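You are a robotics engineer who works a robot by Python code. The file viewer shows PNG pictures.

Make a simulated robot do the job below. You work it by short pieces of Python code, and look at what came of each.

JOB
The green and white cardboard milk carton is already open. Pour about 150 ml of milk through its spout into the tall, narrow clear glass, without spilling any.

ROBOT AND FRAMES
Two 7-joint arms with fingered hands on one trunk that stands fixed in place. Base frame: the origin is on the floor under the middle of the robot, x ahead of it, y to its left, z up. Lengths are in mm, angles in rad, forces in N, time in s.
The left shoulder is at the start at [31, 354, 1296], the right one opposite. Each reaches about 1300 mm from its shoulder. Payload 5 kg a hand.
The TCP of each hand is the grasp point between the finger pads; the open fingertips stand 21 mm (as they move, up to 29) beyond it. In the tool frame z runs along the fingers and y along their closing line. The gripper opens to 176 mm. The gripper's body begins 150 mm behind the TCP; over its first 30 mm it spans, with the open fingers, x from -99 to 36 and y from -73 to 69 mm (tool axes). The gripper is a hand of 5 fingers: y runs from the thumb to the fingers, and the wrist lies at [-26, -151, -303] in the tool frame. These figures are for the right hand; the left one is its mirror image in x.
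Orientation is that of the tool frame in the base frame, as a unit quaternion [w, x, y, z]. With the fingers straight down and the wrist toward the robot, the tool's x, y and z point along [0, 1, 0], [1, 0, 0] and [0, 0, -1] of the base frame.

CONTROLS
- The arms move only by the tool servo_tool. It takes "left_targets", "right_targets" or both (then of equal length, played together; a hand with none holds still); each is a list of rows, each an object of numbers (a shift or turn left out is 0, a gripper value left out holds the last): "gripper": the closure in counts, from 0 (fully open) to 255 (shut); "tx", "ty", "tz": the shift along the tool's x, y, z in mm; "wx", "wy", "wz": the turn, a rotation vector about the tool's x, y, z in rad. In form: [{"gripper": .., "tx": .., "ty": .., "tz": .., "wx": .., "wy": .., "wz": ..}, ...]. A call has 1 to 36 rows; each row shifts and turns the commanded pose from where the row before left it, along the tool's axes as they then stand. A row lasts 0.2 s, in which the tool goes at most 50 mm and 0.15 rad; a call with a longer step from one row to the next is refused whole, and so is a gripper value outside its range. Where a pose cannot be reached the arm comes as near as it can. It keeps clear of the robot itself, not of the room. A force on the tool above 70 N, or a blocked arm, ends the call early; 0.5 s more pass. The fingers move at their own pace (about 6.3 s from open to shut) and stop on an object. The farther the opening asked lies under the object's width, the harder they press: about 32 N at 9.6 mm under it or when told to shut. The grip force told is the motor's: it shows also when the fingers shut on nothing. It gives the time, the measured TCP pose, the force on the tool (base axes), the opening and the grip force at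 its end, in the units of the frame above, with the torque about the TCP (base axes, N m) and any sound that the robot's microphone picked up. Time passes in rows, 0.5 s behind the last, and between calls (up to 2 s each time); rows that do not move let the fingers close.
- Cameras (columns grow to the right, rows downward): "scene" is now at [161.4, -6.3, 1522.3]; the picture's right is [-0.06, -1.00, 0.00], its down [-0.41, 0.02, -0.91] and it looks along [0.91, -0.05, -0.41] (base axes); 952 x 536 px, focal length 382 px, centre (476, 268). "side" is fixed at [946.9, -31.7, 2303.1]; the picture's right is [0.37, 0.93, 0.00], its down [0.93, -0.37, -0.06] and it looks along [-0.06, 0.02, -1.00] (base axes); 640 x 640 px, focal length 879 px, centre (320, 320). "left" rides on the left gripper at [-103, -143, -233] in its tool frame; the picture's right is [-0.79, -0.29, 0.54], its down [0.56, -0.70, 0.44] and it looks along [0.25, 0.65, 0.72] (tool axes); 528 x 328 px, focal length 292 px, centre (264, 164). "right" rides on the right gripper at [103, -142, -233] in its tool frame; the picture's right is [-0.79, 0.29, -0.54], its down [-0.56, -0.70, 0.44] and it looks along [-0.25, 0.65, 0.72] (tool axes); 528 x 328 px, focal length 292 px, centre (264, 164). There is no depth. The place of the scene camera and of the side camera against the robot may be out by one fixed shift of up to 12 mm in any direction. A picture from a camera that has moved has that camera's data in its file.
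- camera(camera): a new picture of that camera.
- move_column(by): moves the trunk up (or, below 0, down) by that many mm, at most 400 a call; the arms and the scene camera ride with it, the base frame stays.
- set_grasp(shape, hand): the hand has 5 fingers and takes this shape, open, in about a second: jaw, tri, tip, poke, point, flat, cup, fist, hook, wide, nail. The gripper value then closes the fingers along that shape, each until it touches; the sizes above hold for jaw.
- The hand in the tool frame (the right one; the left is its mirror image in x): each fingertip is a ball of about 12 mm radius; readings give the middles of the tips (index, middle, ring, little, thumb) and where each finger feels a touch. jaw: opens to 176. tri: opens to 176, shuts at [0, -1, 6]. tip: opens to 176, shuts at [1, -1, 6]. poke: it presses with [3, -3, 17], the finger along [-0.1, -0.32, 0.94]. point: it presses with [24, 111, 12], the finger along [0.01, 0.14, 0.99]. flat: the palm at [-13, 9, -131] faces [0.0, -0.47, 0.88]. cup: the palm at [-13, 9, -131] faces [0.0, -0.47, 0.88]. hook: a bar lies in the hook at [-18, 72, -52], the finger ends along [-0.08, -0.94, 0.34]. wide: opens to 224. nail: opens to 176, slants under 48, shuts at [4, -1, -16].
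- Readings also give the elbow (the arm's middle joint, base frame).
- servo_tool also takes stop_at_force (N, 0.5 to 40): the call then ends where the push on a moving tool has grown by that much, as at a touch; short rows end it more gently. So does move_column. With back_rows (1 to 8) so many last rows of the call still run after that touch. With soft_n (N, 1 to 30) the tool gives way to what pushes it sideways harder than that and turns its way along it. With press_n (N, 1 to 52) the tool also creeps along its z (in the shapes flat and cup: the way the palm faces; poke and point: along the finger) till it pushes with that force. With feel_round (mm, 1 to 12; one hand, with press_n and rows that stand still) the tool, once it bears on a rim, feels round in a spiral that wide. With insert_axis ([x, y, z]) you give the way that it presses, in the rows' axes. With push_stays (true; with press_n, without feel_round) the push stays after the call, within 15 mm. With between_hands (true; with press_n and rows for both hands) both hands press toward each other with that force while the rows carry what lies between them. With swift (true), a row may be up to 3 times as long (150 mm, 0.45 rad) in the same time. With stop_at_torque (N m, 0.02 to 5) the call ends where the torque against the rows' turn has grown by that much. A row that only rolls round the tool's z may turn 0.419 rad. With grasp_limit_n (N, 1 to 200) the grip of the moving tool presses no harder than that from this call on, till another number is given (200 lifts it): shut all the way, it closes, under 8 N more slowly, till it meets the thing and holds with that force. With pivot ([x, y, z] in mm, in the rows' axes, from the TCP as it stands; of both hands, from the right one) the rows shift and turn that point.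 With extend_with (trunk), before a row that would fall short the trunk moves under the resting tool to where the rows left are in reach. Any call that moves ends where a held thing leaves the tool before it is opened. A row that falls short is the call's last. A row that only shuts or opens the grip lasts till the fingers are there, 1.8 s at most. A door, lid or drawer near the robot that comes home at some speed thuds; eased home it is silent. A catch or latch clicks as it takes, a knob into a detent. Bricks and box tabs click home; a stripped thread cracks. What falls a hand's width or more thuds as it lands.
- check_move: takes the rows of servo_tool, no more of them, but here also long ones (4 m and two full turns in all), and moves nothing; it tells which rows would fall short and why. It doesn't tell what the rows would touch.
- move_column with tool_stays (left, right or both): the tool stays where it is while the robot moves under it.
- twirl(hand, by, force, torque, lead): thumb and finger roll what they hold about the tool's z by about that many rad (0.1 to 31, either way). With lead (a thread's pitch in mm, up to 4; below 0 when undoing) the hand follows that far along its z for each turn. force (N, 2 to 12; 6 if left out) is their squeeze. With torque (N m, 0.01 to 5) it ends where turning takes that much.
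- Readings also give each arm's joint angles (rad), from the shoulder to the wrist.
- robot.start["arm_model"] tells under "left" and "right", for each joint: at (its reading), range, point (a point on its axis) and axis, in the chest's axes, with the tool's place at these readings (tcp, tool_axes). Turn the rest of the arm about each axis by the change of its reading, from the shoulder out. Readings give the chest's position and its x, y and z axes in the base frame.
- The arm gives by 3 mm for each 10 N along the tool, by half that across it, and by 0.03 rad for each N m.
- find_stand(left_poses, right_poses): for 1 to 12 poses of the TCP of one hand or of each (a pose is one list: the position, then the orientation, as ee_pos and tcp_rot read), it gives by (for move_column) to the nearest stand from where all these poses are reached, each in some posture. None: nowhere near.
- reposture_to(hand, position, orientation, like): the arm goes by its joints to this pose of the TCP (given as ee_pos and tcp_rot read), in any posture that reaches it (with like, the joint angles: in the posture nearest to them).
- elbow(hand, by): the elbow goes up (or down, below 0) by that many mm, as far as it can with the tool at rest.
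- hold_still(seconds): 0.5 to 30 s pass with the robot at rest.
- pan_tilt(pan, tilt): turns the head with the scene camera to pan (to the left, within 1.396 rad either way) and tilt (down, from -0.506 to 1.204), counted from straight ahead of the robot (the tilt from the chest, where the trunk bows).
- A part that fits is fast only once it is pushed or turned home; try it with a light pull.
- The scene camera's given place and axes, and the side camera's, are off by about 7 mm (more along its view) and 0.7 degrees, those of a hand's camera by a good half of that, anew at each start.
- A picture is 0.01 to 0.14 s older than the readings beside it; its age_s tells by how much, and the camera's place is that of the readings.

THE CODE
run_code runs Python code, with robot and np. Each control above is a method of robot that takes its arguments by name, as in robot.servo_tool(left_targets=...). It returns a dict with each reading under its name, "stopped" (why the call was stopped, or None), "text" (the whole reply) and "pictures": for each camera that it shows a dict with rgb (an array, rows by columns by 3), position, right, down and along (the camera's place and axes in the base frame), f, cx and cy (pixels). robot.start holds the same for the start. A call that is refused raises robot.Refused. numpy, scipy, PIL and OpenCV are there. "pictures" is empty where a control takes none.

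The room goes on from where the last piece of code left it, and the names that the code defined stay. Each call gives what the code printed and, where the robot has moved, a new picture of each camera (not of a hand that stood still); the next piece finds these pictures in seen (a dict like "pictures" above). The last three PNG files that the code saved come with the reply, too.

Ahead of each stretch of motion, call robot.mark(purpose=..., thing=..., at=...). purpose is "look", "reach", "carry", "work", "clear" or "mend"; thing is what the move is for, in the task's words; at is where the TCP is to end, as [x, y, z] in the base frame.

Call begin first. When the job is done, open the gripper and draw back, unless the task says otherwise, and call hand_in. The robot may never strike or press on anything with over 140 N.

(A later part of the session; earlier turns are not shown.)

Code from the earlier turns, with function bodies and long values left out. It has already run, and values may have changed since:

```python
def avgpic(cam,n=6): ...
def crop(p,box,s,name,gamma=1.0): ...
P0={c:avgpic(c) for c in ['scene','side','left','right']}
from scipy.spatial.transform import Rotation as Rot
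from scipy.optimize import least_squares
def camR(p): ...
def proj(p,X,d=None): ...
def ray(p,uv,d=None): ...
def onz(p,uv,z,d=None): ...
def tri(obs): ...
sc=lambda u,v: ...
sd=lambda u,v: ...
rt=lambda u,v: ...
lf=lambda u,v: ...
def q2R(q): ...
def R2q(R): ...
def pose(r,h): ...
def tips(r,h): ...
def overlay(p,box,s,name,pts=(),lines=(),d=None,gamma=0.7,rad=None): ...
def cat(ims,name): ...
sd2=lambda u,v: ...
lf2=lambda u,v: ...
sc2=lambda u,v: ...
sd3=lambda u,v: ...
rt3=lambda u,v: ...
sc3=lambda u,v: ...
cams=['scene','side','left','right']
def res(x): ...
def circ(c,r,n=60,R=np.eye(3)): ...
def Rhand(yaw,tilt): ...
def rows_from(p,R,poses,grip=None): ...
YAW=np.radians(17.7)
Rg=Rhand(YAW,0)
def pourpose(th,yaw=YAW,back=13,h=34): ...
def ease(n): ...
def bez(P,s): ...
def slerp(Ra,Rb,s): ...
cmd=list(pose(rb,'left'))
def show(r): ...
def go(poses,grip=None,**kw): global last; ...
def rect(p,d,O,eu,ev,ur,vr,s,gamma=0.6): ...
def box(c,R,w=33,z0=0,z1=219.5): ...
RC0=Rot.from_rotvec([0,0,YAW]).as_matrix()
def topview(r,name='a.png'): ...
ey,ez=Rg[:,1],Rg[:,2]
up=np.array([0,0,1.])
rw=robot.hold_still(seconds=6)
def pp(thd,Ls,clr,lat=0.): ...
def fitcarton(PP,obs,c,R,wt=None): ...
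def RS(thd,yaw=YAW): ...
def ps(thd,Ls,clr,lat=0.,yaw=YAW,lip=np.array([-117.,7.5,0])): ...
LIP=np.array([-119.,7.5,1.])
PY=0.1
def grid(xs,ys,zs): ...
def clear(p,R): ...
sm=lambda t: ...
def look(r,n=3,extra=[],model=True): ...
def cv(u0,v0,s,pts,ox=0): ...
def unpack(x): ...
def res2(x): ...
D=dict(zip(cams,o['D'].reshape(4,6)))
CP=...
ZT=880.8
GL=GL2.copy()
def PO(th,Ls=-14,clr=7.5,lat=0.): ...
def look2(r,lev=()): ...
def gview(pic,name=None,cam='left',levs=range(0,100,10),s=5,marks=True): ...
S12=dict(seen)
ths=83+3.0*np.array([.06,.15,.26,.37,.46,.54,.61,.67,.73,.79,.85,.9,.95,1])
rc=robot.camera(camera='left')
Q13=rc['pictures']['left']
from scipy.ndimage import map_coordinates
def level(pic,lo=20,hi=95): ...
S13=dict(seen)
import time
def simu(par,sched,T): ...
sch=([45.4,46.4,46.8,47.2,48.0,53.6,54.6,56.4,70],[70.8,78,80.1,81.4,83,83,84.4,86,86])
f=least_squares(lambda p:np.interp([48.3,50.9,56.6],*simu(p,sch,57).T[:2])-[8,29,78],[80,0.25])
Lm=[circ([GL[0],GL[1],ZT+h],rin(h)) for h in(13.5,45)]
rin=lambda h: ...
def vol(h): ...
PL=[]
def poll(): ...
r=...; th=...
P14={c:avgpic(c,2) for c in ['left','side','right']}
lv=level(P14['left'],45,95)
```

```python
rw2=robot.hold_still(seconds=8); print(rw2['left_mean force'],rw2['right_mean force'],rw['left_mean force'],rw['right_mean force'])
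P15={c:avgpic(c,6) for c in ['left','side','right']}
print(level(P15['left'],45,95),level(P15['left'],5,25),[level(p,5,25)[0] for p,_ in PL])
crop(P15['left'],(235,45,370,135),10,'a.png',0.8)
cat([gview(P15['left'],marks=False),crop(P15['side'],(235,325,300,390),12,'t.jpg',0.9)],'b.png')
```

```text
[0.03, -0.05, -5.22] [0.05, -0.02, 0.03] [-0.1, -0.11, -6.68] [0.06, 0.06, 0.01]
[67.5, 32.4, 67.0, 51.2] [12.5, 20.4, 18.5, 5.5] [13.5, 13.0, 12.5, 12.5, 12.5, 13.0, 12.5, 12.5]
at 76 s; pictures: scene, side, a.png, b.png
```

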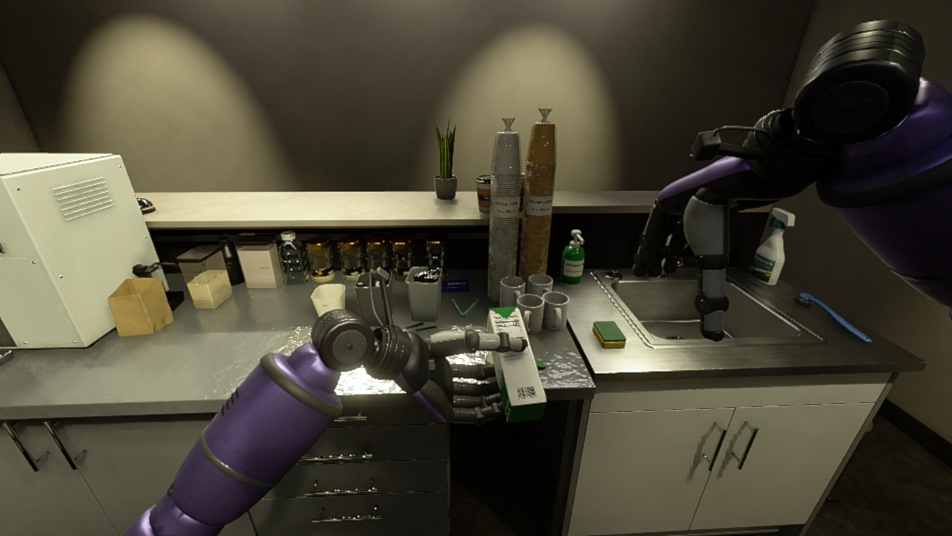

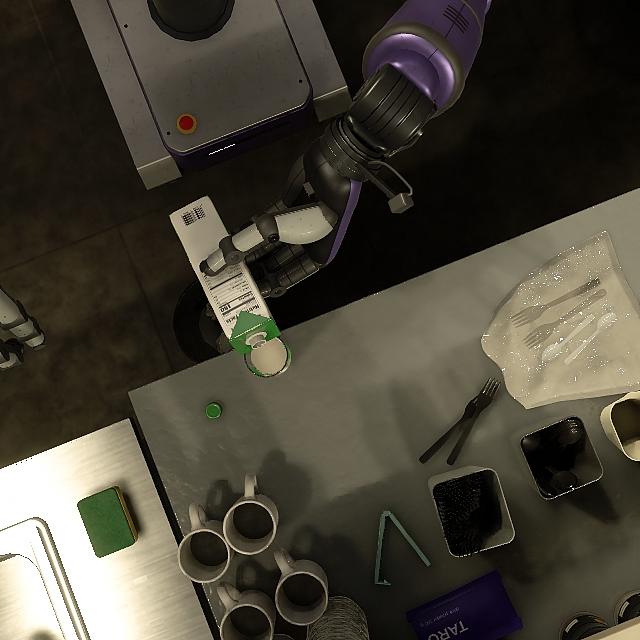

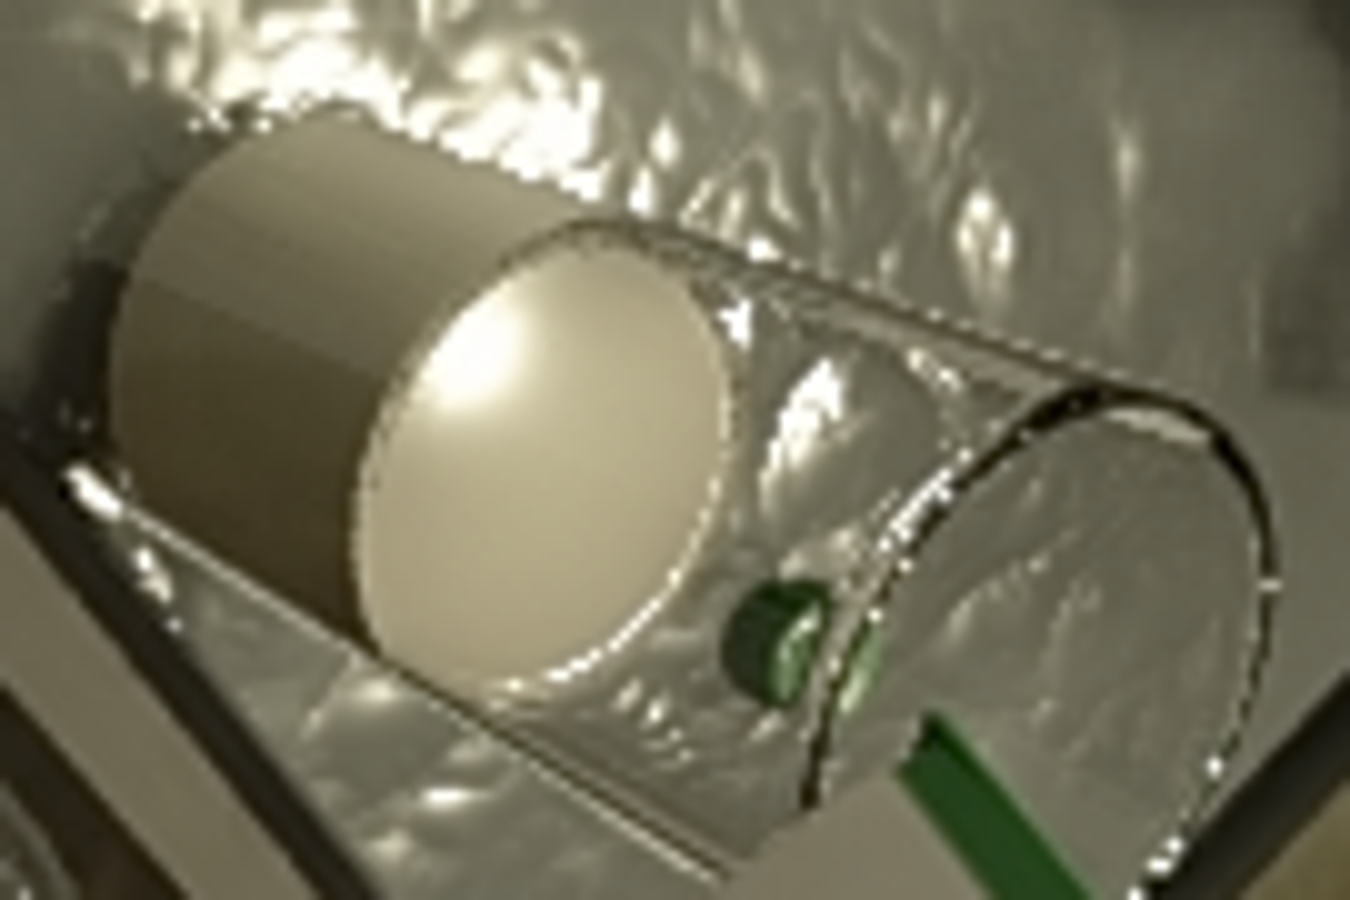

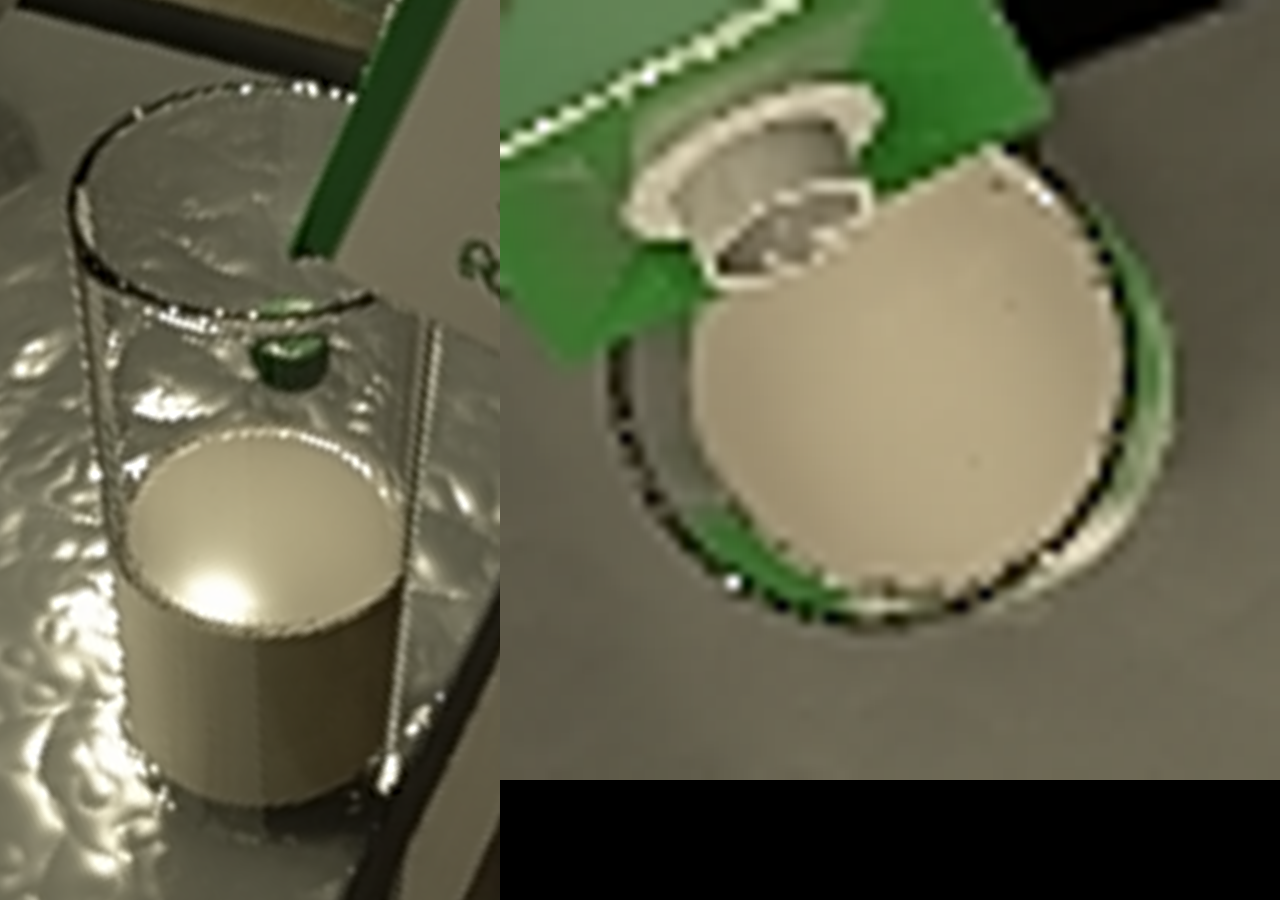

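```python
from scipy.interpolate import CubicSpline
Cf=CP[0][0]+11*ey-7*ez
Rf=Rg.copy(); pf=Cf-Rf@np.array([114.,-2,-4])
pa=cmd[0].copy(); th_a=th-16.2-0.8
WP=np.array([pa,[746,-88,1047],[762,-30,1051],[815,22,1054],[890,42,1054],[965,12,1050],[pf[0]-5,pf[1]+22,1032],pf+6*up])
dd=np.r_[0,np.cumsum(np.linalg.norm(np.diff(WP,axis=0),axis=1))]; cs=CubicSpline(dd/dd[-1],WP,bc_type='natural')
path=[]
for i in range(1,37):
    s=sm(i/36); p=cs(s); t=th_a*(1-sm(i/19)); R=RS(t,PY+(YAW-PY)*sm((i-4)/26)); path.append((p,R)); l=p+R@LIP-GL
    print(i,np.round(p),round(t),clear(p,R))
print(np.degrees(Rot.from_matrix(cmd[1].T@RS(th_a,PY)).as_rotvec()))
print(robot.check_move(left_targets=rows_from(*cmd,path))['text'])
```

```text
1 [ 760. -115. 1042.] 69 [ 14. 152.  36.  88.]
2 [ 758. -113. 1043.] 67 [ 17. 153.  36.  90.]
3 [ 756. -109. 1044.] 65 [ 22. 156.  35.  93.]
4 [ 752. -103. 1045.] 62 [ 29. 159.  35.  96.]
5 [ 749.  -97. 1046.] 58 [ 37. 162.  36. 100.]
6 [ 746.  -88. 1047.] 53 [ 45. 164.  37. 103.]
7 [ 745.  -78. 1048.] 48 [ 52. 164.  39. 103.]
8 [ 746.  -66. 1049.] 43 [ 57. 160.  42. 100.]
9 [ 750.  -54. 1050.] 38 [ 60. 151.  45.  93.]
10 [ 756.  -40. 1051.] 32 [ 62. 138.  48.  81.]
11 [ 764.  -27. 1051.] 27 [ 62. 121.  53.  66.]
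12 [ 774.  -13. 1052.] 21 [ 63. 103.  58.  53.]
13 [ 7.850e+02 -1.000e+00  1.053e+03] 16 [63. 86. 64. 49.]
14 [ 797.   10. 1053.] 12 [63. 71. 70. 53.]
15 [ 811.   20. 1054.] 8 [65. 61. 75. 59.]
16 [ 827.   28. 1054.] 5 [69. 58. 81. 65.]
17 [ 844.   35. 1054.] 2 [74. 60. 88. 69.]
18 [ 861.   40. 1054.] 1 [73. 60. 96. 72.]
19 [ 879.   42. 1054.] 0 [72. 60. 89. 72.]
20 [ 897.   42. 1054.] 0 [67. 60. 81. 72.]
21 [ 915.   39. 1053.] 0 [63. 59. 73. 71.]
22 [ 932.   33. 1052.] 0 [60. 59. 66. 71.]
23 [ 947.   26. 1051.] 0 [57. 58. 59. 70.]
24 [ 961.   16. 1050.] 0 [56. 57. 53. 69.]
25 [ 973.    4. 1049.] 0 [55. 55. 47. 67.]
26 [ 982.   -8. 1047.] 0 [55. 54. 43. 66.]
27 [ 990.  -20. 1044.] 0 [56. 51. 41. 63.]
28 [ 996.  -31. 1040.] 0 [58. 46. 41. 58.]
29 [1000.  -40. 1034.] 0 [60. 41. 37. 53.]
30 [1002.  -47. 1028.] 0 [60. 34. 32. 46.]
31 [1004.  -53. 1021.] 0 [59. 27. 28. 39.]
32 [1005.  -57. 1014.] 0 [59. 20. 25. 32.]
33 [1005.  -61. 1009.] 0 [59. 15. 23. 27.]
34 [1006.  -63. 1004.] 0 [58. 11. 22. 23.]
35 [1006.  -64. 1002.] 0 [58.  8. 21. 20.]
36 [1006.  -65. 1001.] 0 [58.  7. 21. 19.]
[0. 0. 0.]
every row is in reach
left fingertips at the last pose, as now bent (base frame): [[1046.0, -59.0, 1011.0], [1046.0, -59.0, 981.0], [1043.0, -54.0, 953.0], [1036.0, -32.0, 927.0], [963.0, -84.0, 1002.0]]
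at 76 s; pictures: scene, side
```

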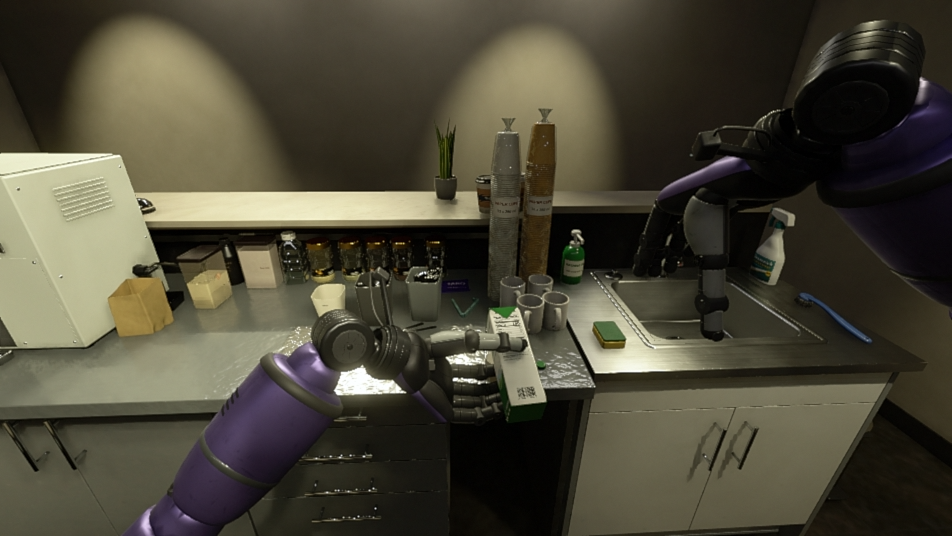

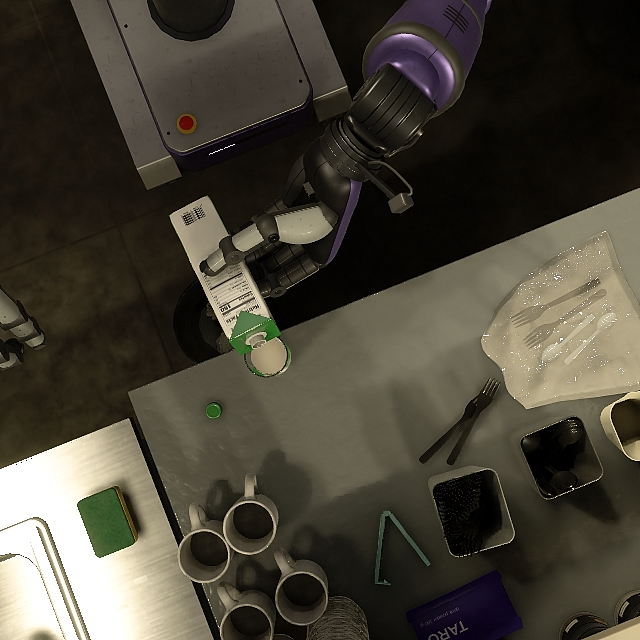

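```python
robot.mark(purpose='carry',thing='milk carton',at=pf.tolist())
r=go(path); show(r)
if r['stopped'] is None:
    pa=cmd[0].copy()
    r=go([(pa-1.5*(i+1)*up,Rf) for i in range(8)],stop_at_force=5); print(r['text'])
    if r['stopped']: cmd[0]=np.array([pa[0],pa[1],r['left_ee_pos'][2]])
topview(r)
P16={c:avgpic(c,3) for c in cams}; L=box(Cf,RC0)
cat([overlay(P16['left'],(140,110,400,328),3,'t.jpg',lines=L,d=D['left']),overlay(P16['scene'],(440,260,540,400),5,'t.jpg',lines=L,d=D['scene'])],'b.png')
```

```text
t 83.5 err [-2.4  0.6 -0.7] [ 0.09 -0.11 -0.02] stopped None
{'stopped': None, 'clock': 83.5, 'left_ee_pos': [1003.6, -64.4, 1000.2], 'left_tcp_rot': [0.571, 0.417, 0.57, -0.418], 'left_force': [-0.1, -0.4, -5.0], 'left_torque': [-0.06, -0.06, 0.03], 'left_width': 59.1, 'left_gripper_force': 32.1, 'left_fingertips': [[-10.5, 41.0, 7.5], [20.3, 40.9, 6.1], [47.7, 39.9, 0.4], [74.5, 40.0, -21.9], [-1.5, -44.9, 4.2]], 'left_touch': [[-10.6, 31.3, 7.0], [19.8, 31.3, 5.7], [48.0, 31.8, 0.7], [73.9, 30.0, -22.6], [-0.9, -35.1, 5.0]], 'left_joint angles': [0.737, 0.195, -0.71, 1.312, 0.579, -0.168, 1.552], 'left_elbow': [367.9, 430.1, 934.0], "left joints allow a turn about the tool's z of": [1.047, -2.094], 'chest position': [30.3, -0.5, 1297.8]}
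t 85.5 err [-1.3  0.6  6.7] [0.16 0.03 0.18] stopped stopped in row 8 (left hand): the force on the tool changed by as much as was asked; the commanded pose now lies on the row's line, as far along as the tool got
clock: 85.5
left_ee_pos: [1004.7, -64.4, 995.6]
left_tcp_rot: [0.571, 0.419, 0.57, -0.417]
left_force: [0.3, 1.2, -3.4]
left_torque: [0.07, -0.04, -0.07]
left_width: 59.1
left_gripper_force: 31.6
left_shape: jaw
left_fingertips: [[-10.7, 41.2, 7.1], [20.3, 40.9, 6.1], [47.7, 39.9, 0.4], [74.2, 39.3, -21.4], [-1.5, -46.3, 5.2]]
left_touch: [[-10.9, 32.8, 7.4], [19.6, 30.8, 5.3], [46.7, 29.5, 1.5], [73.7, 28.4, -21.3], [-1.5, -35.5, 5.4]]
left_joint angles: [0.74, 0.199, -0.719, 1.299, 0.588, -0.152, 1.546]
left_elbow: [369.2, 430.9, 935.1]
right_ee_pos: [670.4, -354.3, 1234.5]
right_tcp_rot: [0.0, 0.708, 0.707, -0.001]
right_force: [0.2, 0.4, -0.3]
right_torque: [0.04, -0.01, 0.01]
right_width: 175.5
right_gripper_force: 0.1
right_shape: jaw
right_fingertips: [[11.6, 99.1, 6.7], [-19.1, 99.9, 7.2], [-48.0, 100.8, -0.7], [-75.2, 98.7, -31.7], [-0.2, -101.4, 3.5]]
right_joint angles: [1.335, 0.794, -0.6, 2.133, 1.117, -2.026, 0.92]
right_elbow: [389.1, -694.1, 1226.1]
left joints allow a turn about the tool's z of: [1.047, -2.094]
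trunk travel left (down, up): [-455.0, 346.0]
chest position: [30.1, -0.6, 1297.7]
chest axes: [[0.9982, 0.0, -0.0598], [0.0, 1.0, 0.0001], [0.0598, -0.0001, 0.9982]]
head pan, tilt: [-0.056, 0.407]
stopped in row 8 (left hand): the force on the tool changed by as much as was asked; the commanded pose now lies on the row's line, as far along as the tool got
at 86 s; pictures: scene, left, side, a.png, b.png
```

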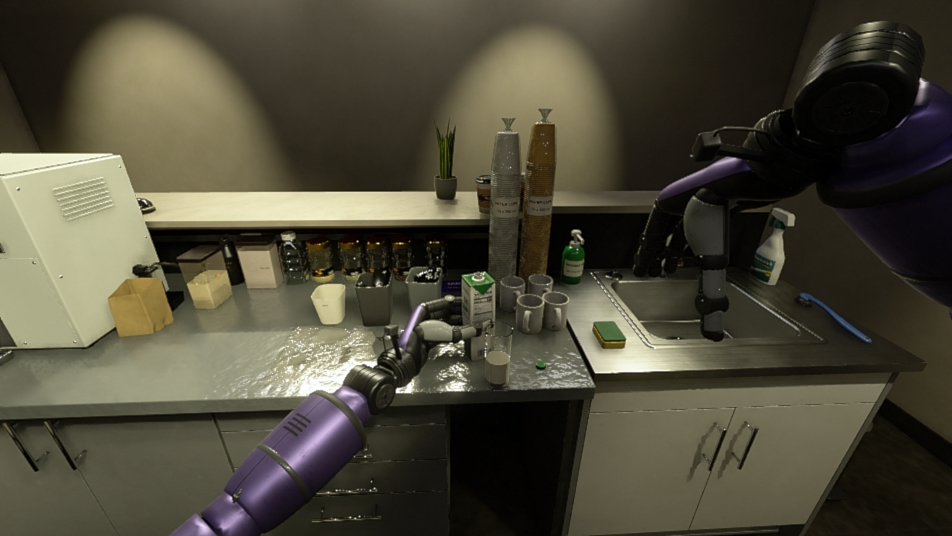

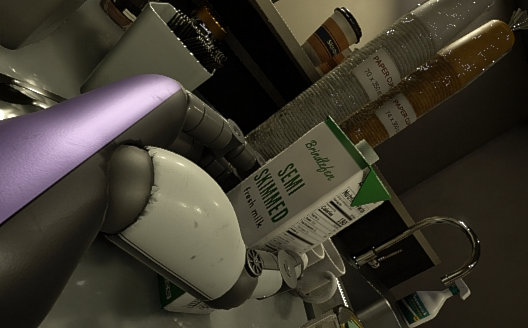

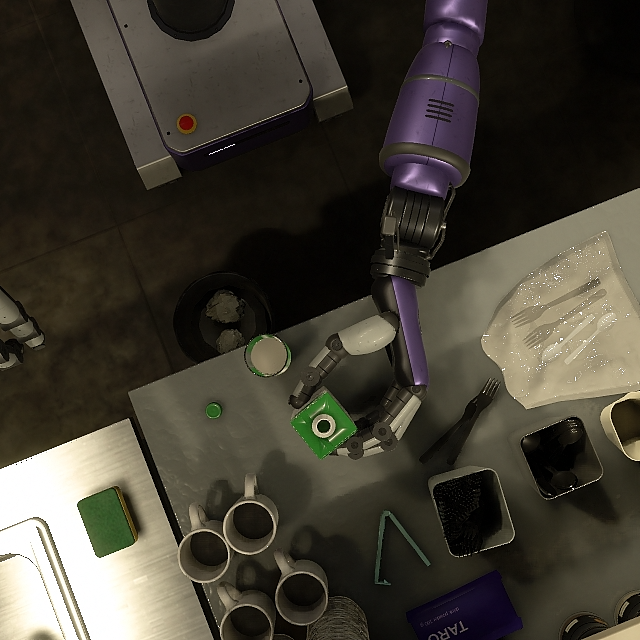

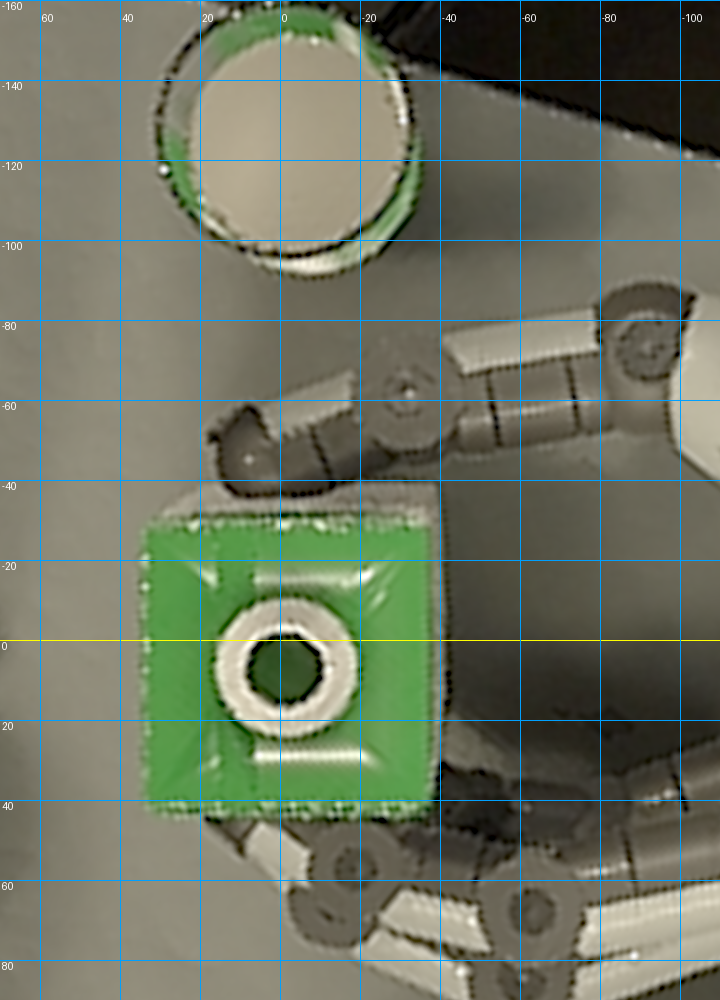

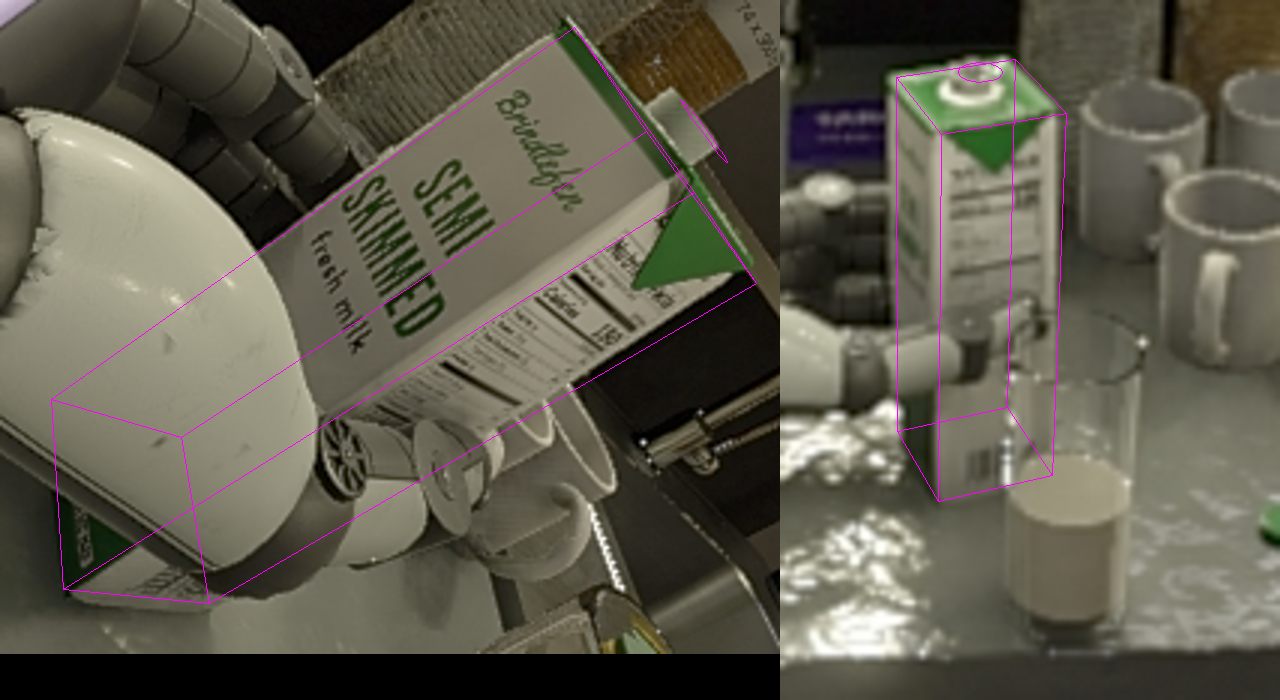

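```python
pa=cmd[0]-0.8*up; pend=np.array([880.,170.,1150.]); Rend=Rhand(YAW,0.35)
robot.mark(purpose='clear',thing='milk carton',at=pend.tolist())
ss=ease(16)
ret=[(bez([pa,pa-110*ez+5*up,pa-170*ez+25*up,pa-215*ez+90*up,pend],s),slerp(Rf,Rend,sm((s-0.25)/0.75))) for s in ss]
gr=[None,130]+[0 if -(p-pa)@ez>85 else None for p,_ in ret]
print([np.round(Rf.T@(p-pa)).tolist() for p,_ in ret[:8]])
r=go([(pa,Rf),(pa,Rf)]+ret,grip=gr); print(r['text'])
P17={c:avgpic(c,4) for c in cams}
cat([crop(P0['side'],(120,260,400,540),3,'t.jpg',0.7),crop(P17['side'],(120,260,400,540),3,'t.jpg',0.7)],'a.png')
cat([crop(P0['right'],(20,0,230,320),3,'t.jpg',0.7),crop(P17['right'],(20,0,230,320),3,'t.jpg',0.7)],'b.png')
cat([gview(P17['scene'],cam='scene'),gview(P17['right'],cam='right'),gview(P17['left'])],'c.png')
```

```text
[[-0.0, -0.0, -5.0], [-1.0, -0.0, -18.0], [-3.0, -0.0, -38.0], [-6.0, -0.0, -62.0], [-11.0, -0.0, -88.0], [-18.0, -0.0, -113.0], [-29.0, -1.0, -138.0], [-43.0, -3.0, -161.0]]
t 91.1 err [ 0.3  1.6 -0.1] [ 0.14 -0.29  0.31] stopped None
clock: 91.1
left_ee_pos: [880.3, 171.6, 1149.9]
left_tcp_rot: [0.465, 0.485, 0.659, -0.339]
left_force: [0.2, -0.7, -0.1]
left_torque: [-0.03, -0.04, -0.01]
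left_width: 169.6
left_gripper_force: 0.0
left_shape: jaw
left_fingertips: [[-10.6, 98.5, 6.6], [20.0, 99.9, 7.0], [47.7, 101.2, -0.3], [75.0, 94.4, -30.2], [-0.3, -101.8, 4.8]]
left_joint angles: [0.86, 0.81, -0.7, 1.943, 0.812, -0.703, 1.693]
left_elbow: [315.2, 701.9, 1068.3]
right_ee_pos: [669.9, -354.0, 1234.5]
right_tcp_rot: [0.0, 0.708, 0.707, -0.001]
right_force: [0.0, 0.3, 1.1]
right_torque: [0.01, 0.01, 0.0]
right_width: 175.5
right_gripper_force: 0.2
right_shape: jaw
right_fingertips: [[11.6, 99.1, 6.7], [-19.1, 99.9, 7.2], [-48.0, 100.8, -0.7], [-75.2, 98.7, -31.7], [-0.2, -101.4, 3.5]]
right_joint angles: [1.335, 0.794, -0.6, 2.135, 1.117, -2.028, 0.92]
right_elbow: [390.6, -696.5, 1227.7]
left joints allow a turn about the tool's z of: [6.283, -2.269]
trunk travel left (down, up): [-455.0, 346.0]
chest position: [29.8, 0.2, 1296.7]
chest axes: [[0.9982, 0.0, -0.0597], [0.0, 1.0, -0.0001], [0.0597, 0.0001, 0.9982]]
head pan, tilt: [-0.056, 0.407]
at 97 s; pictures: scene, left, side, a.png, b.png, c.png
```

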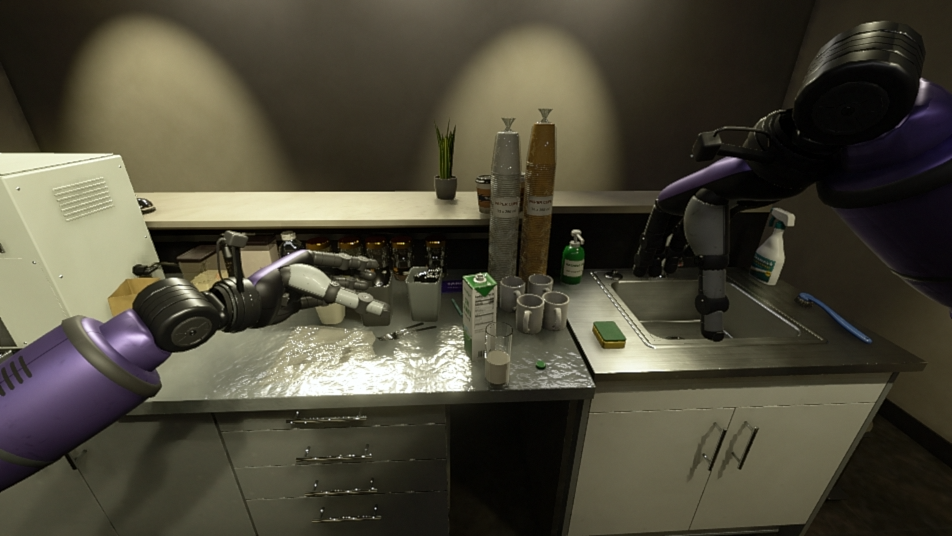

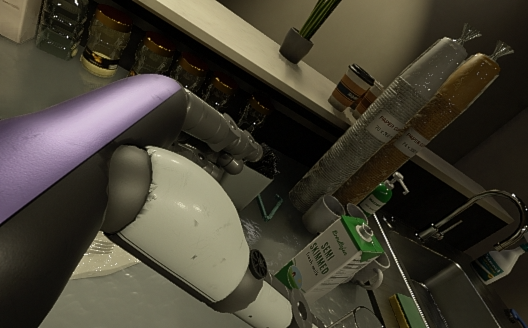

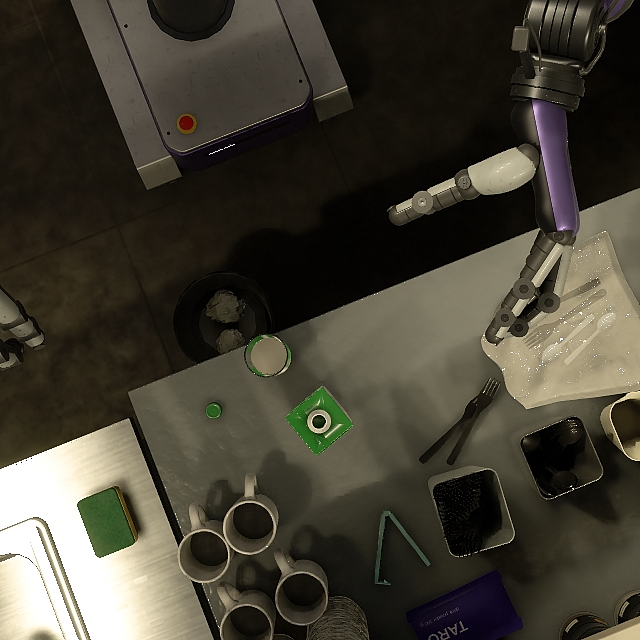

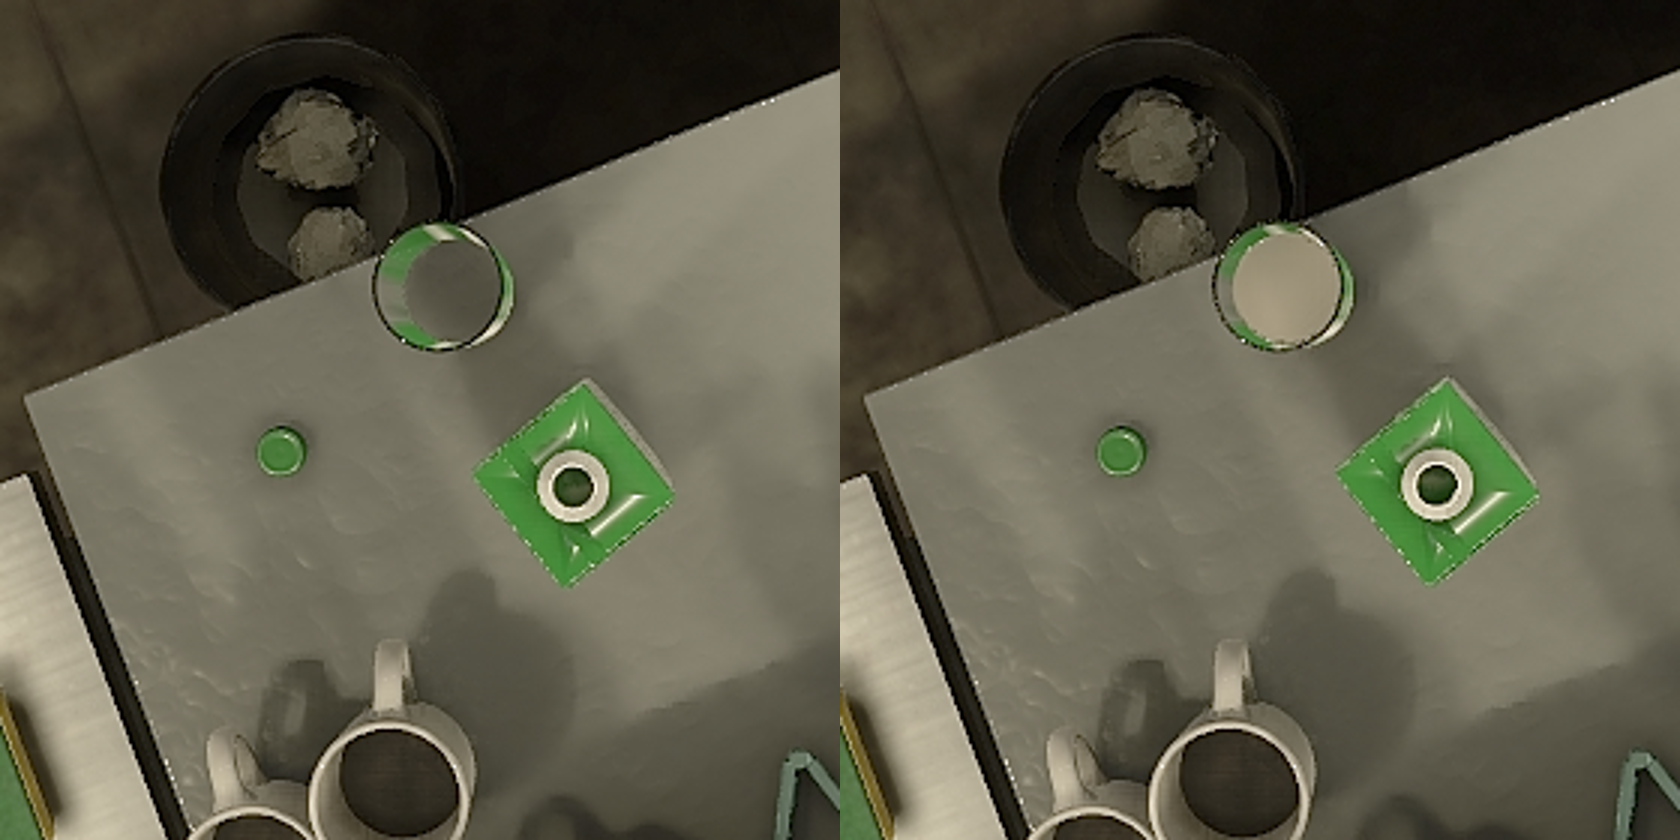

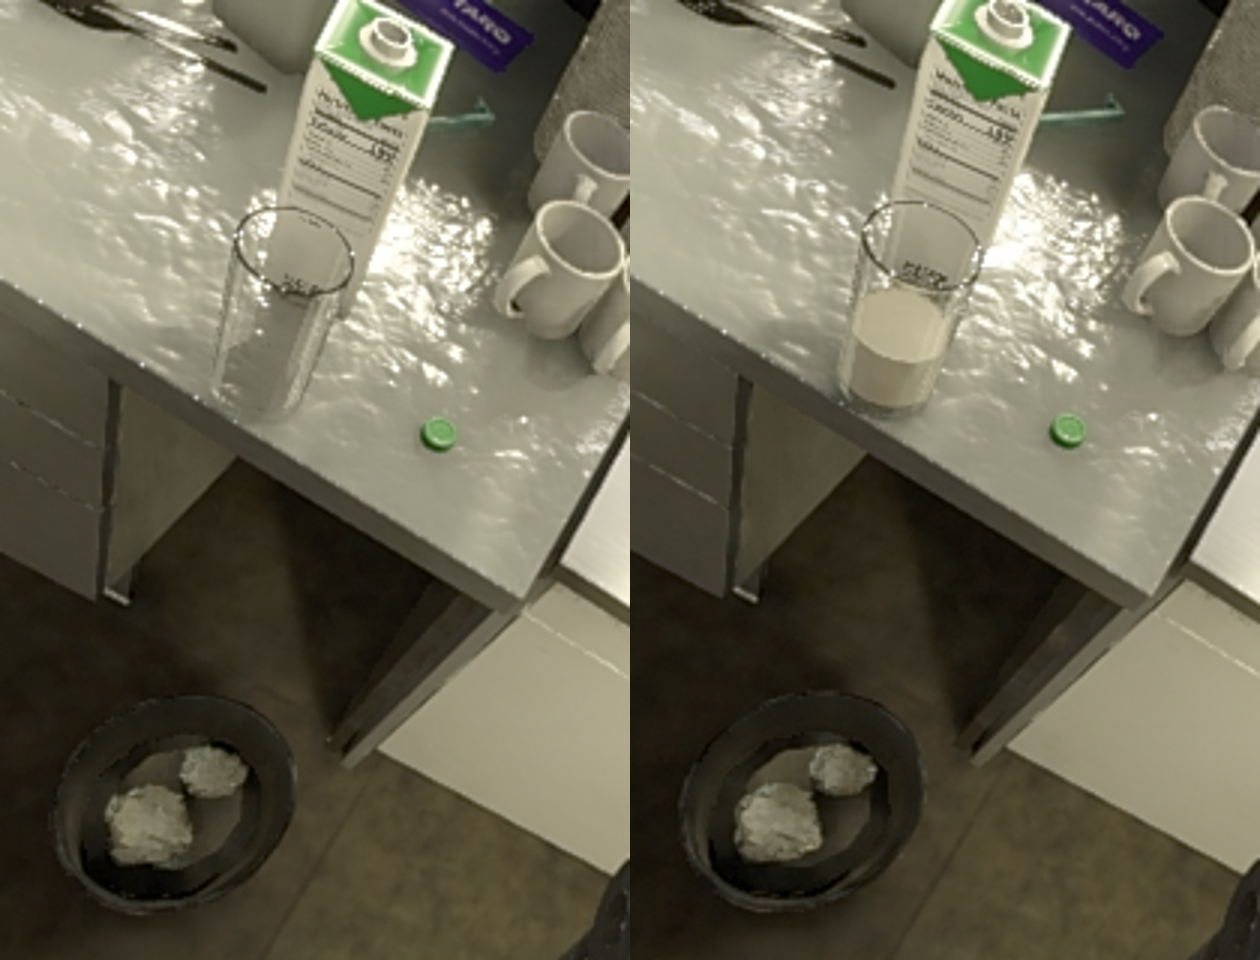

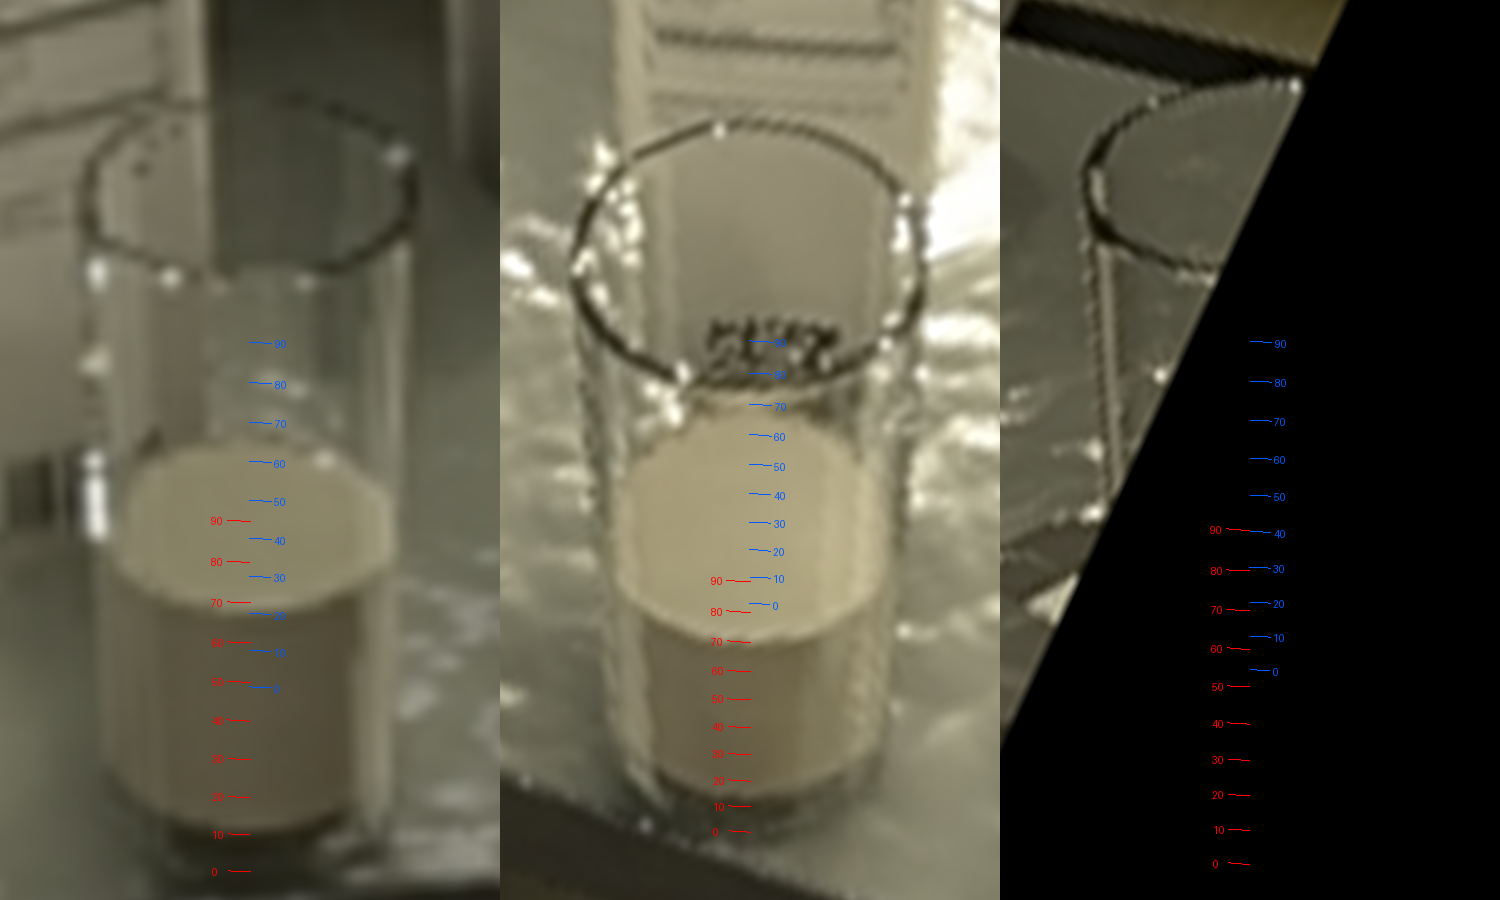

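Request:
hand_in()

```text
Handed in.
```

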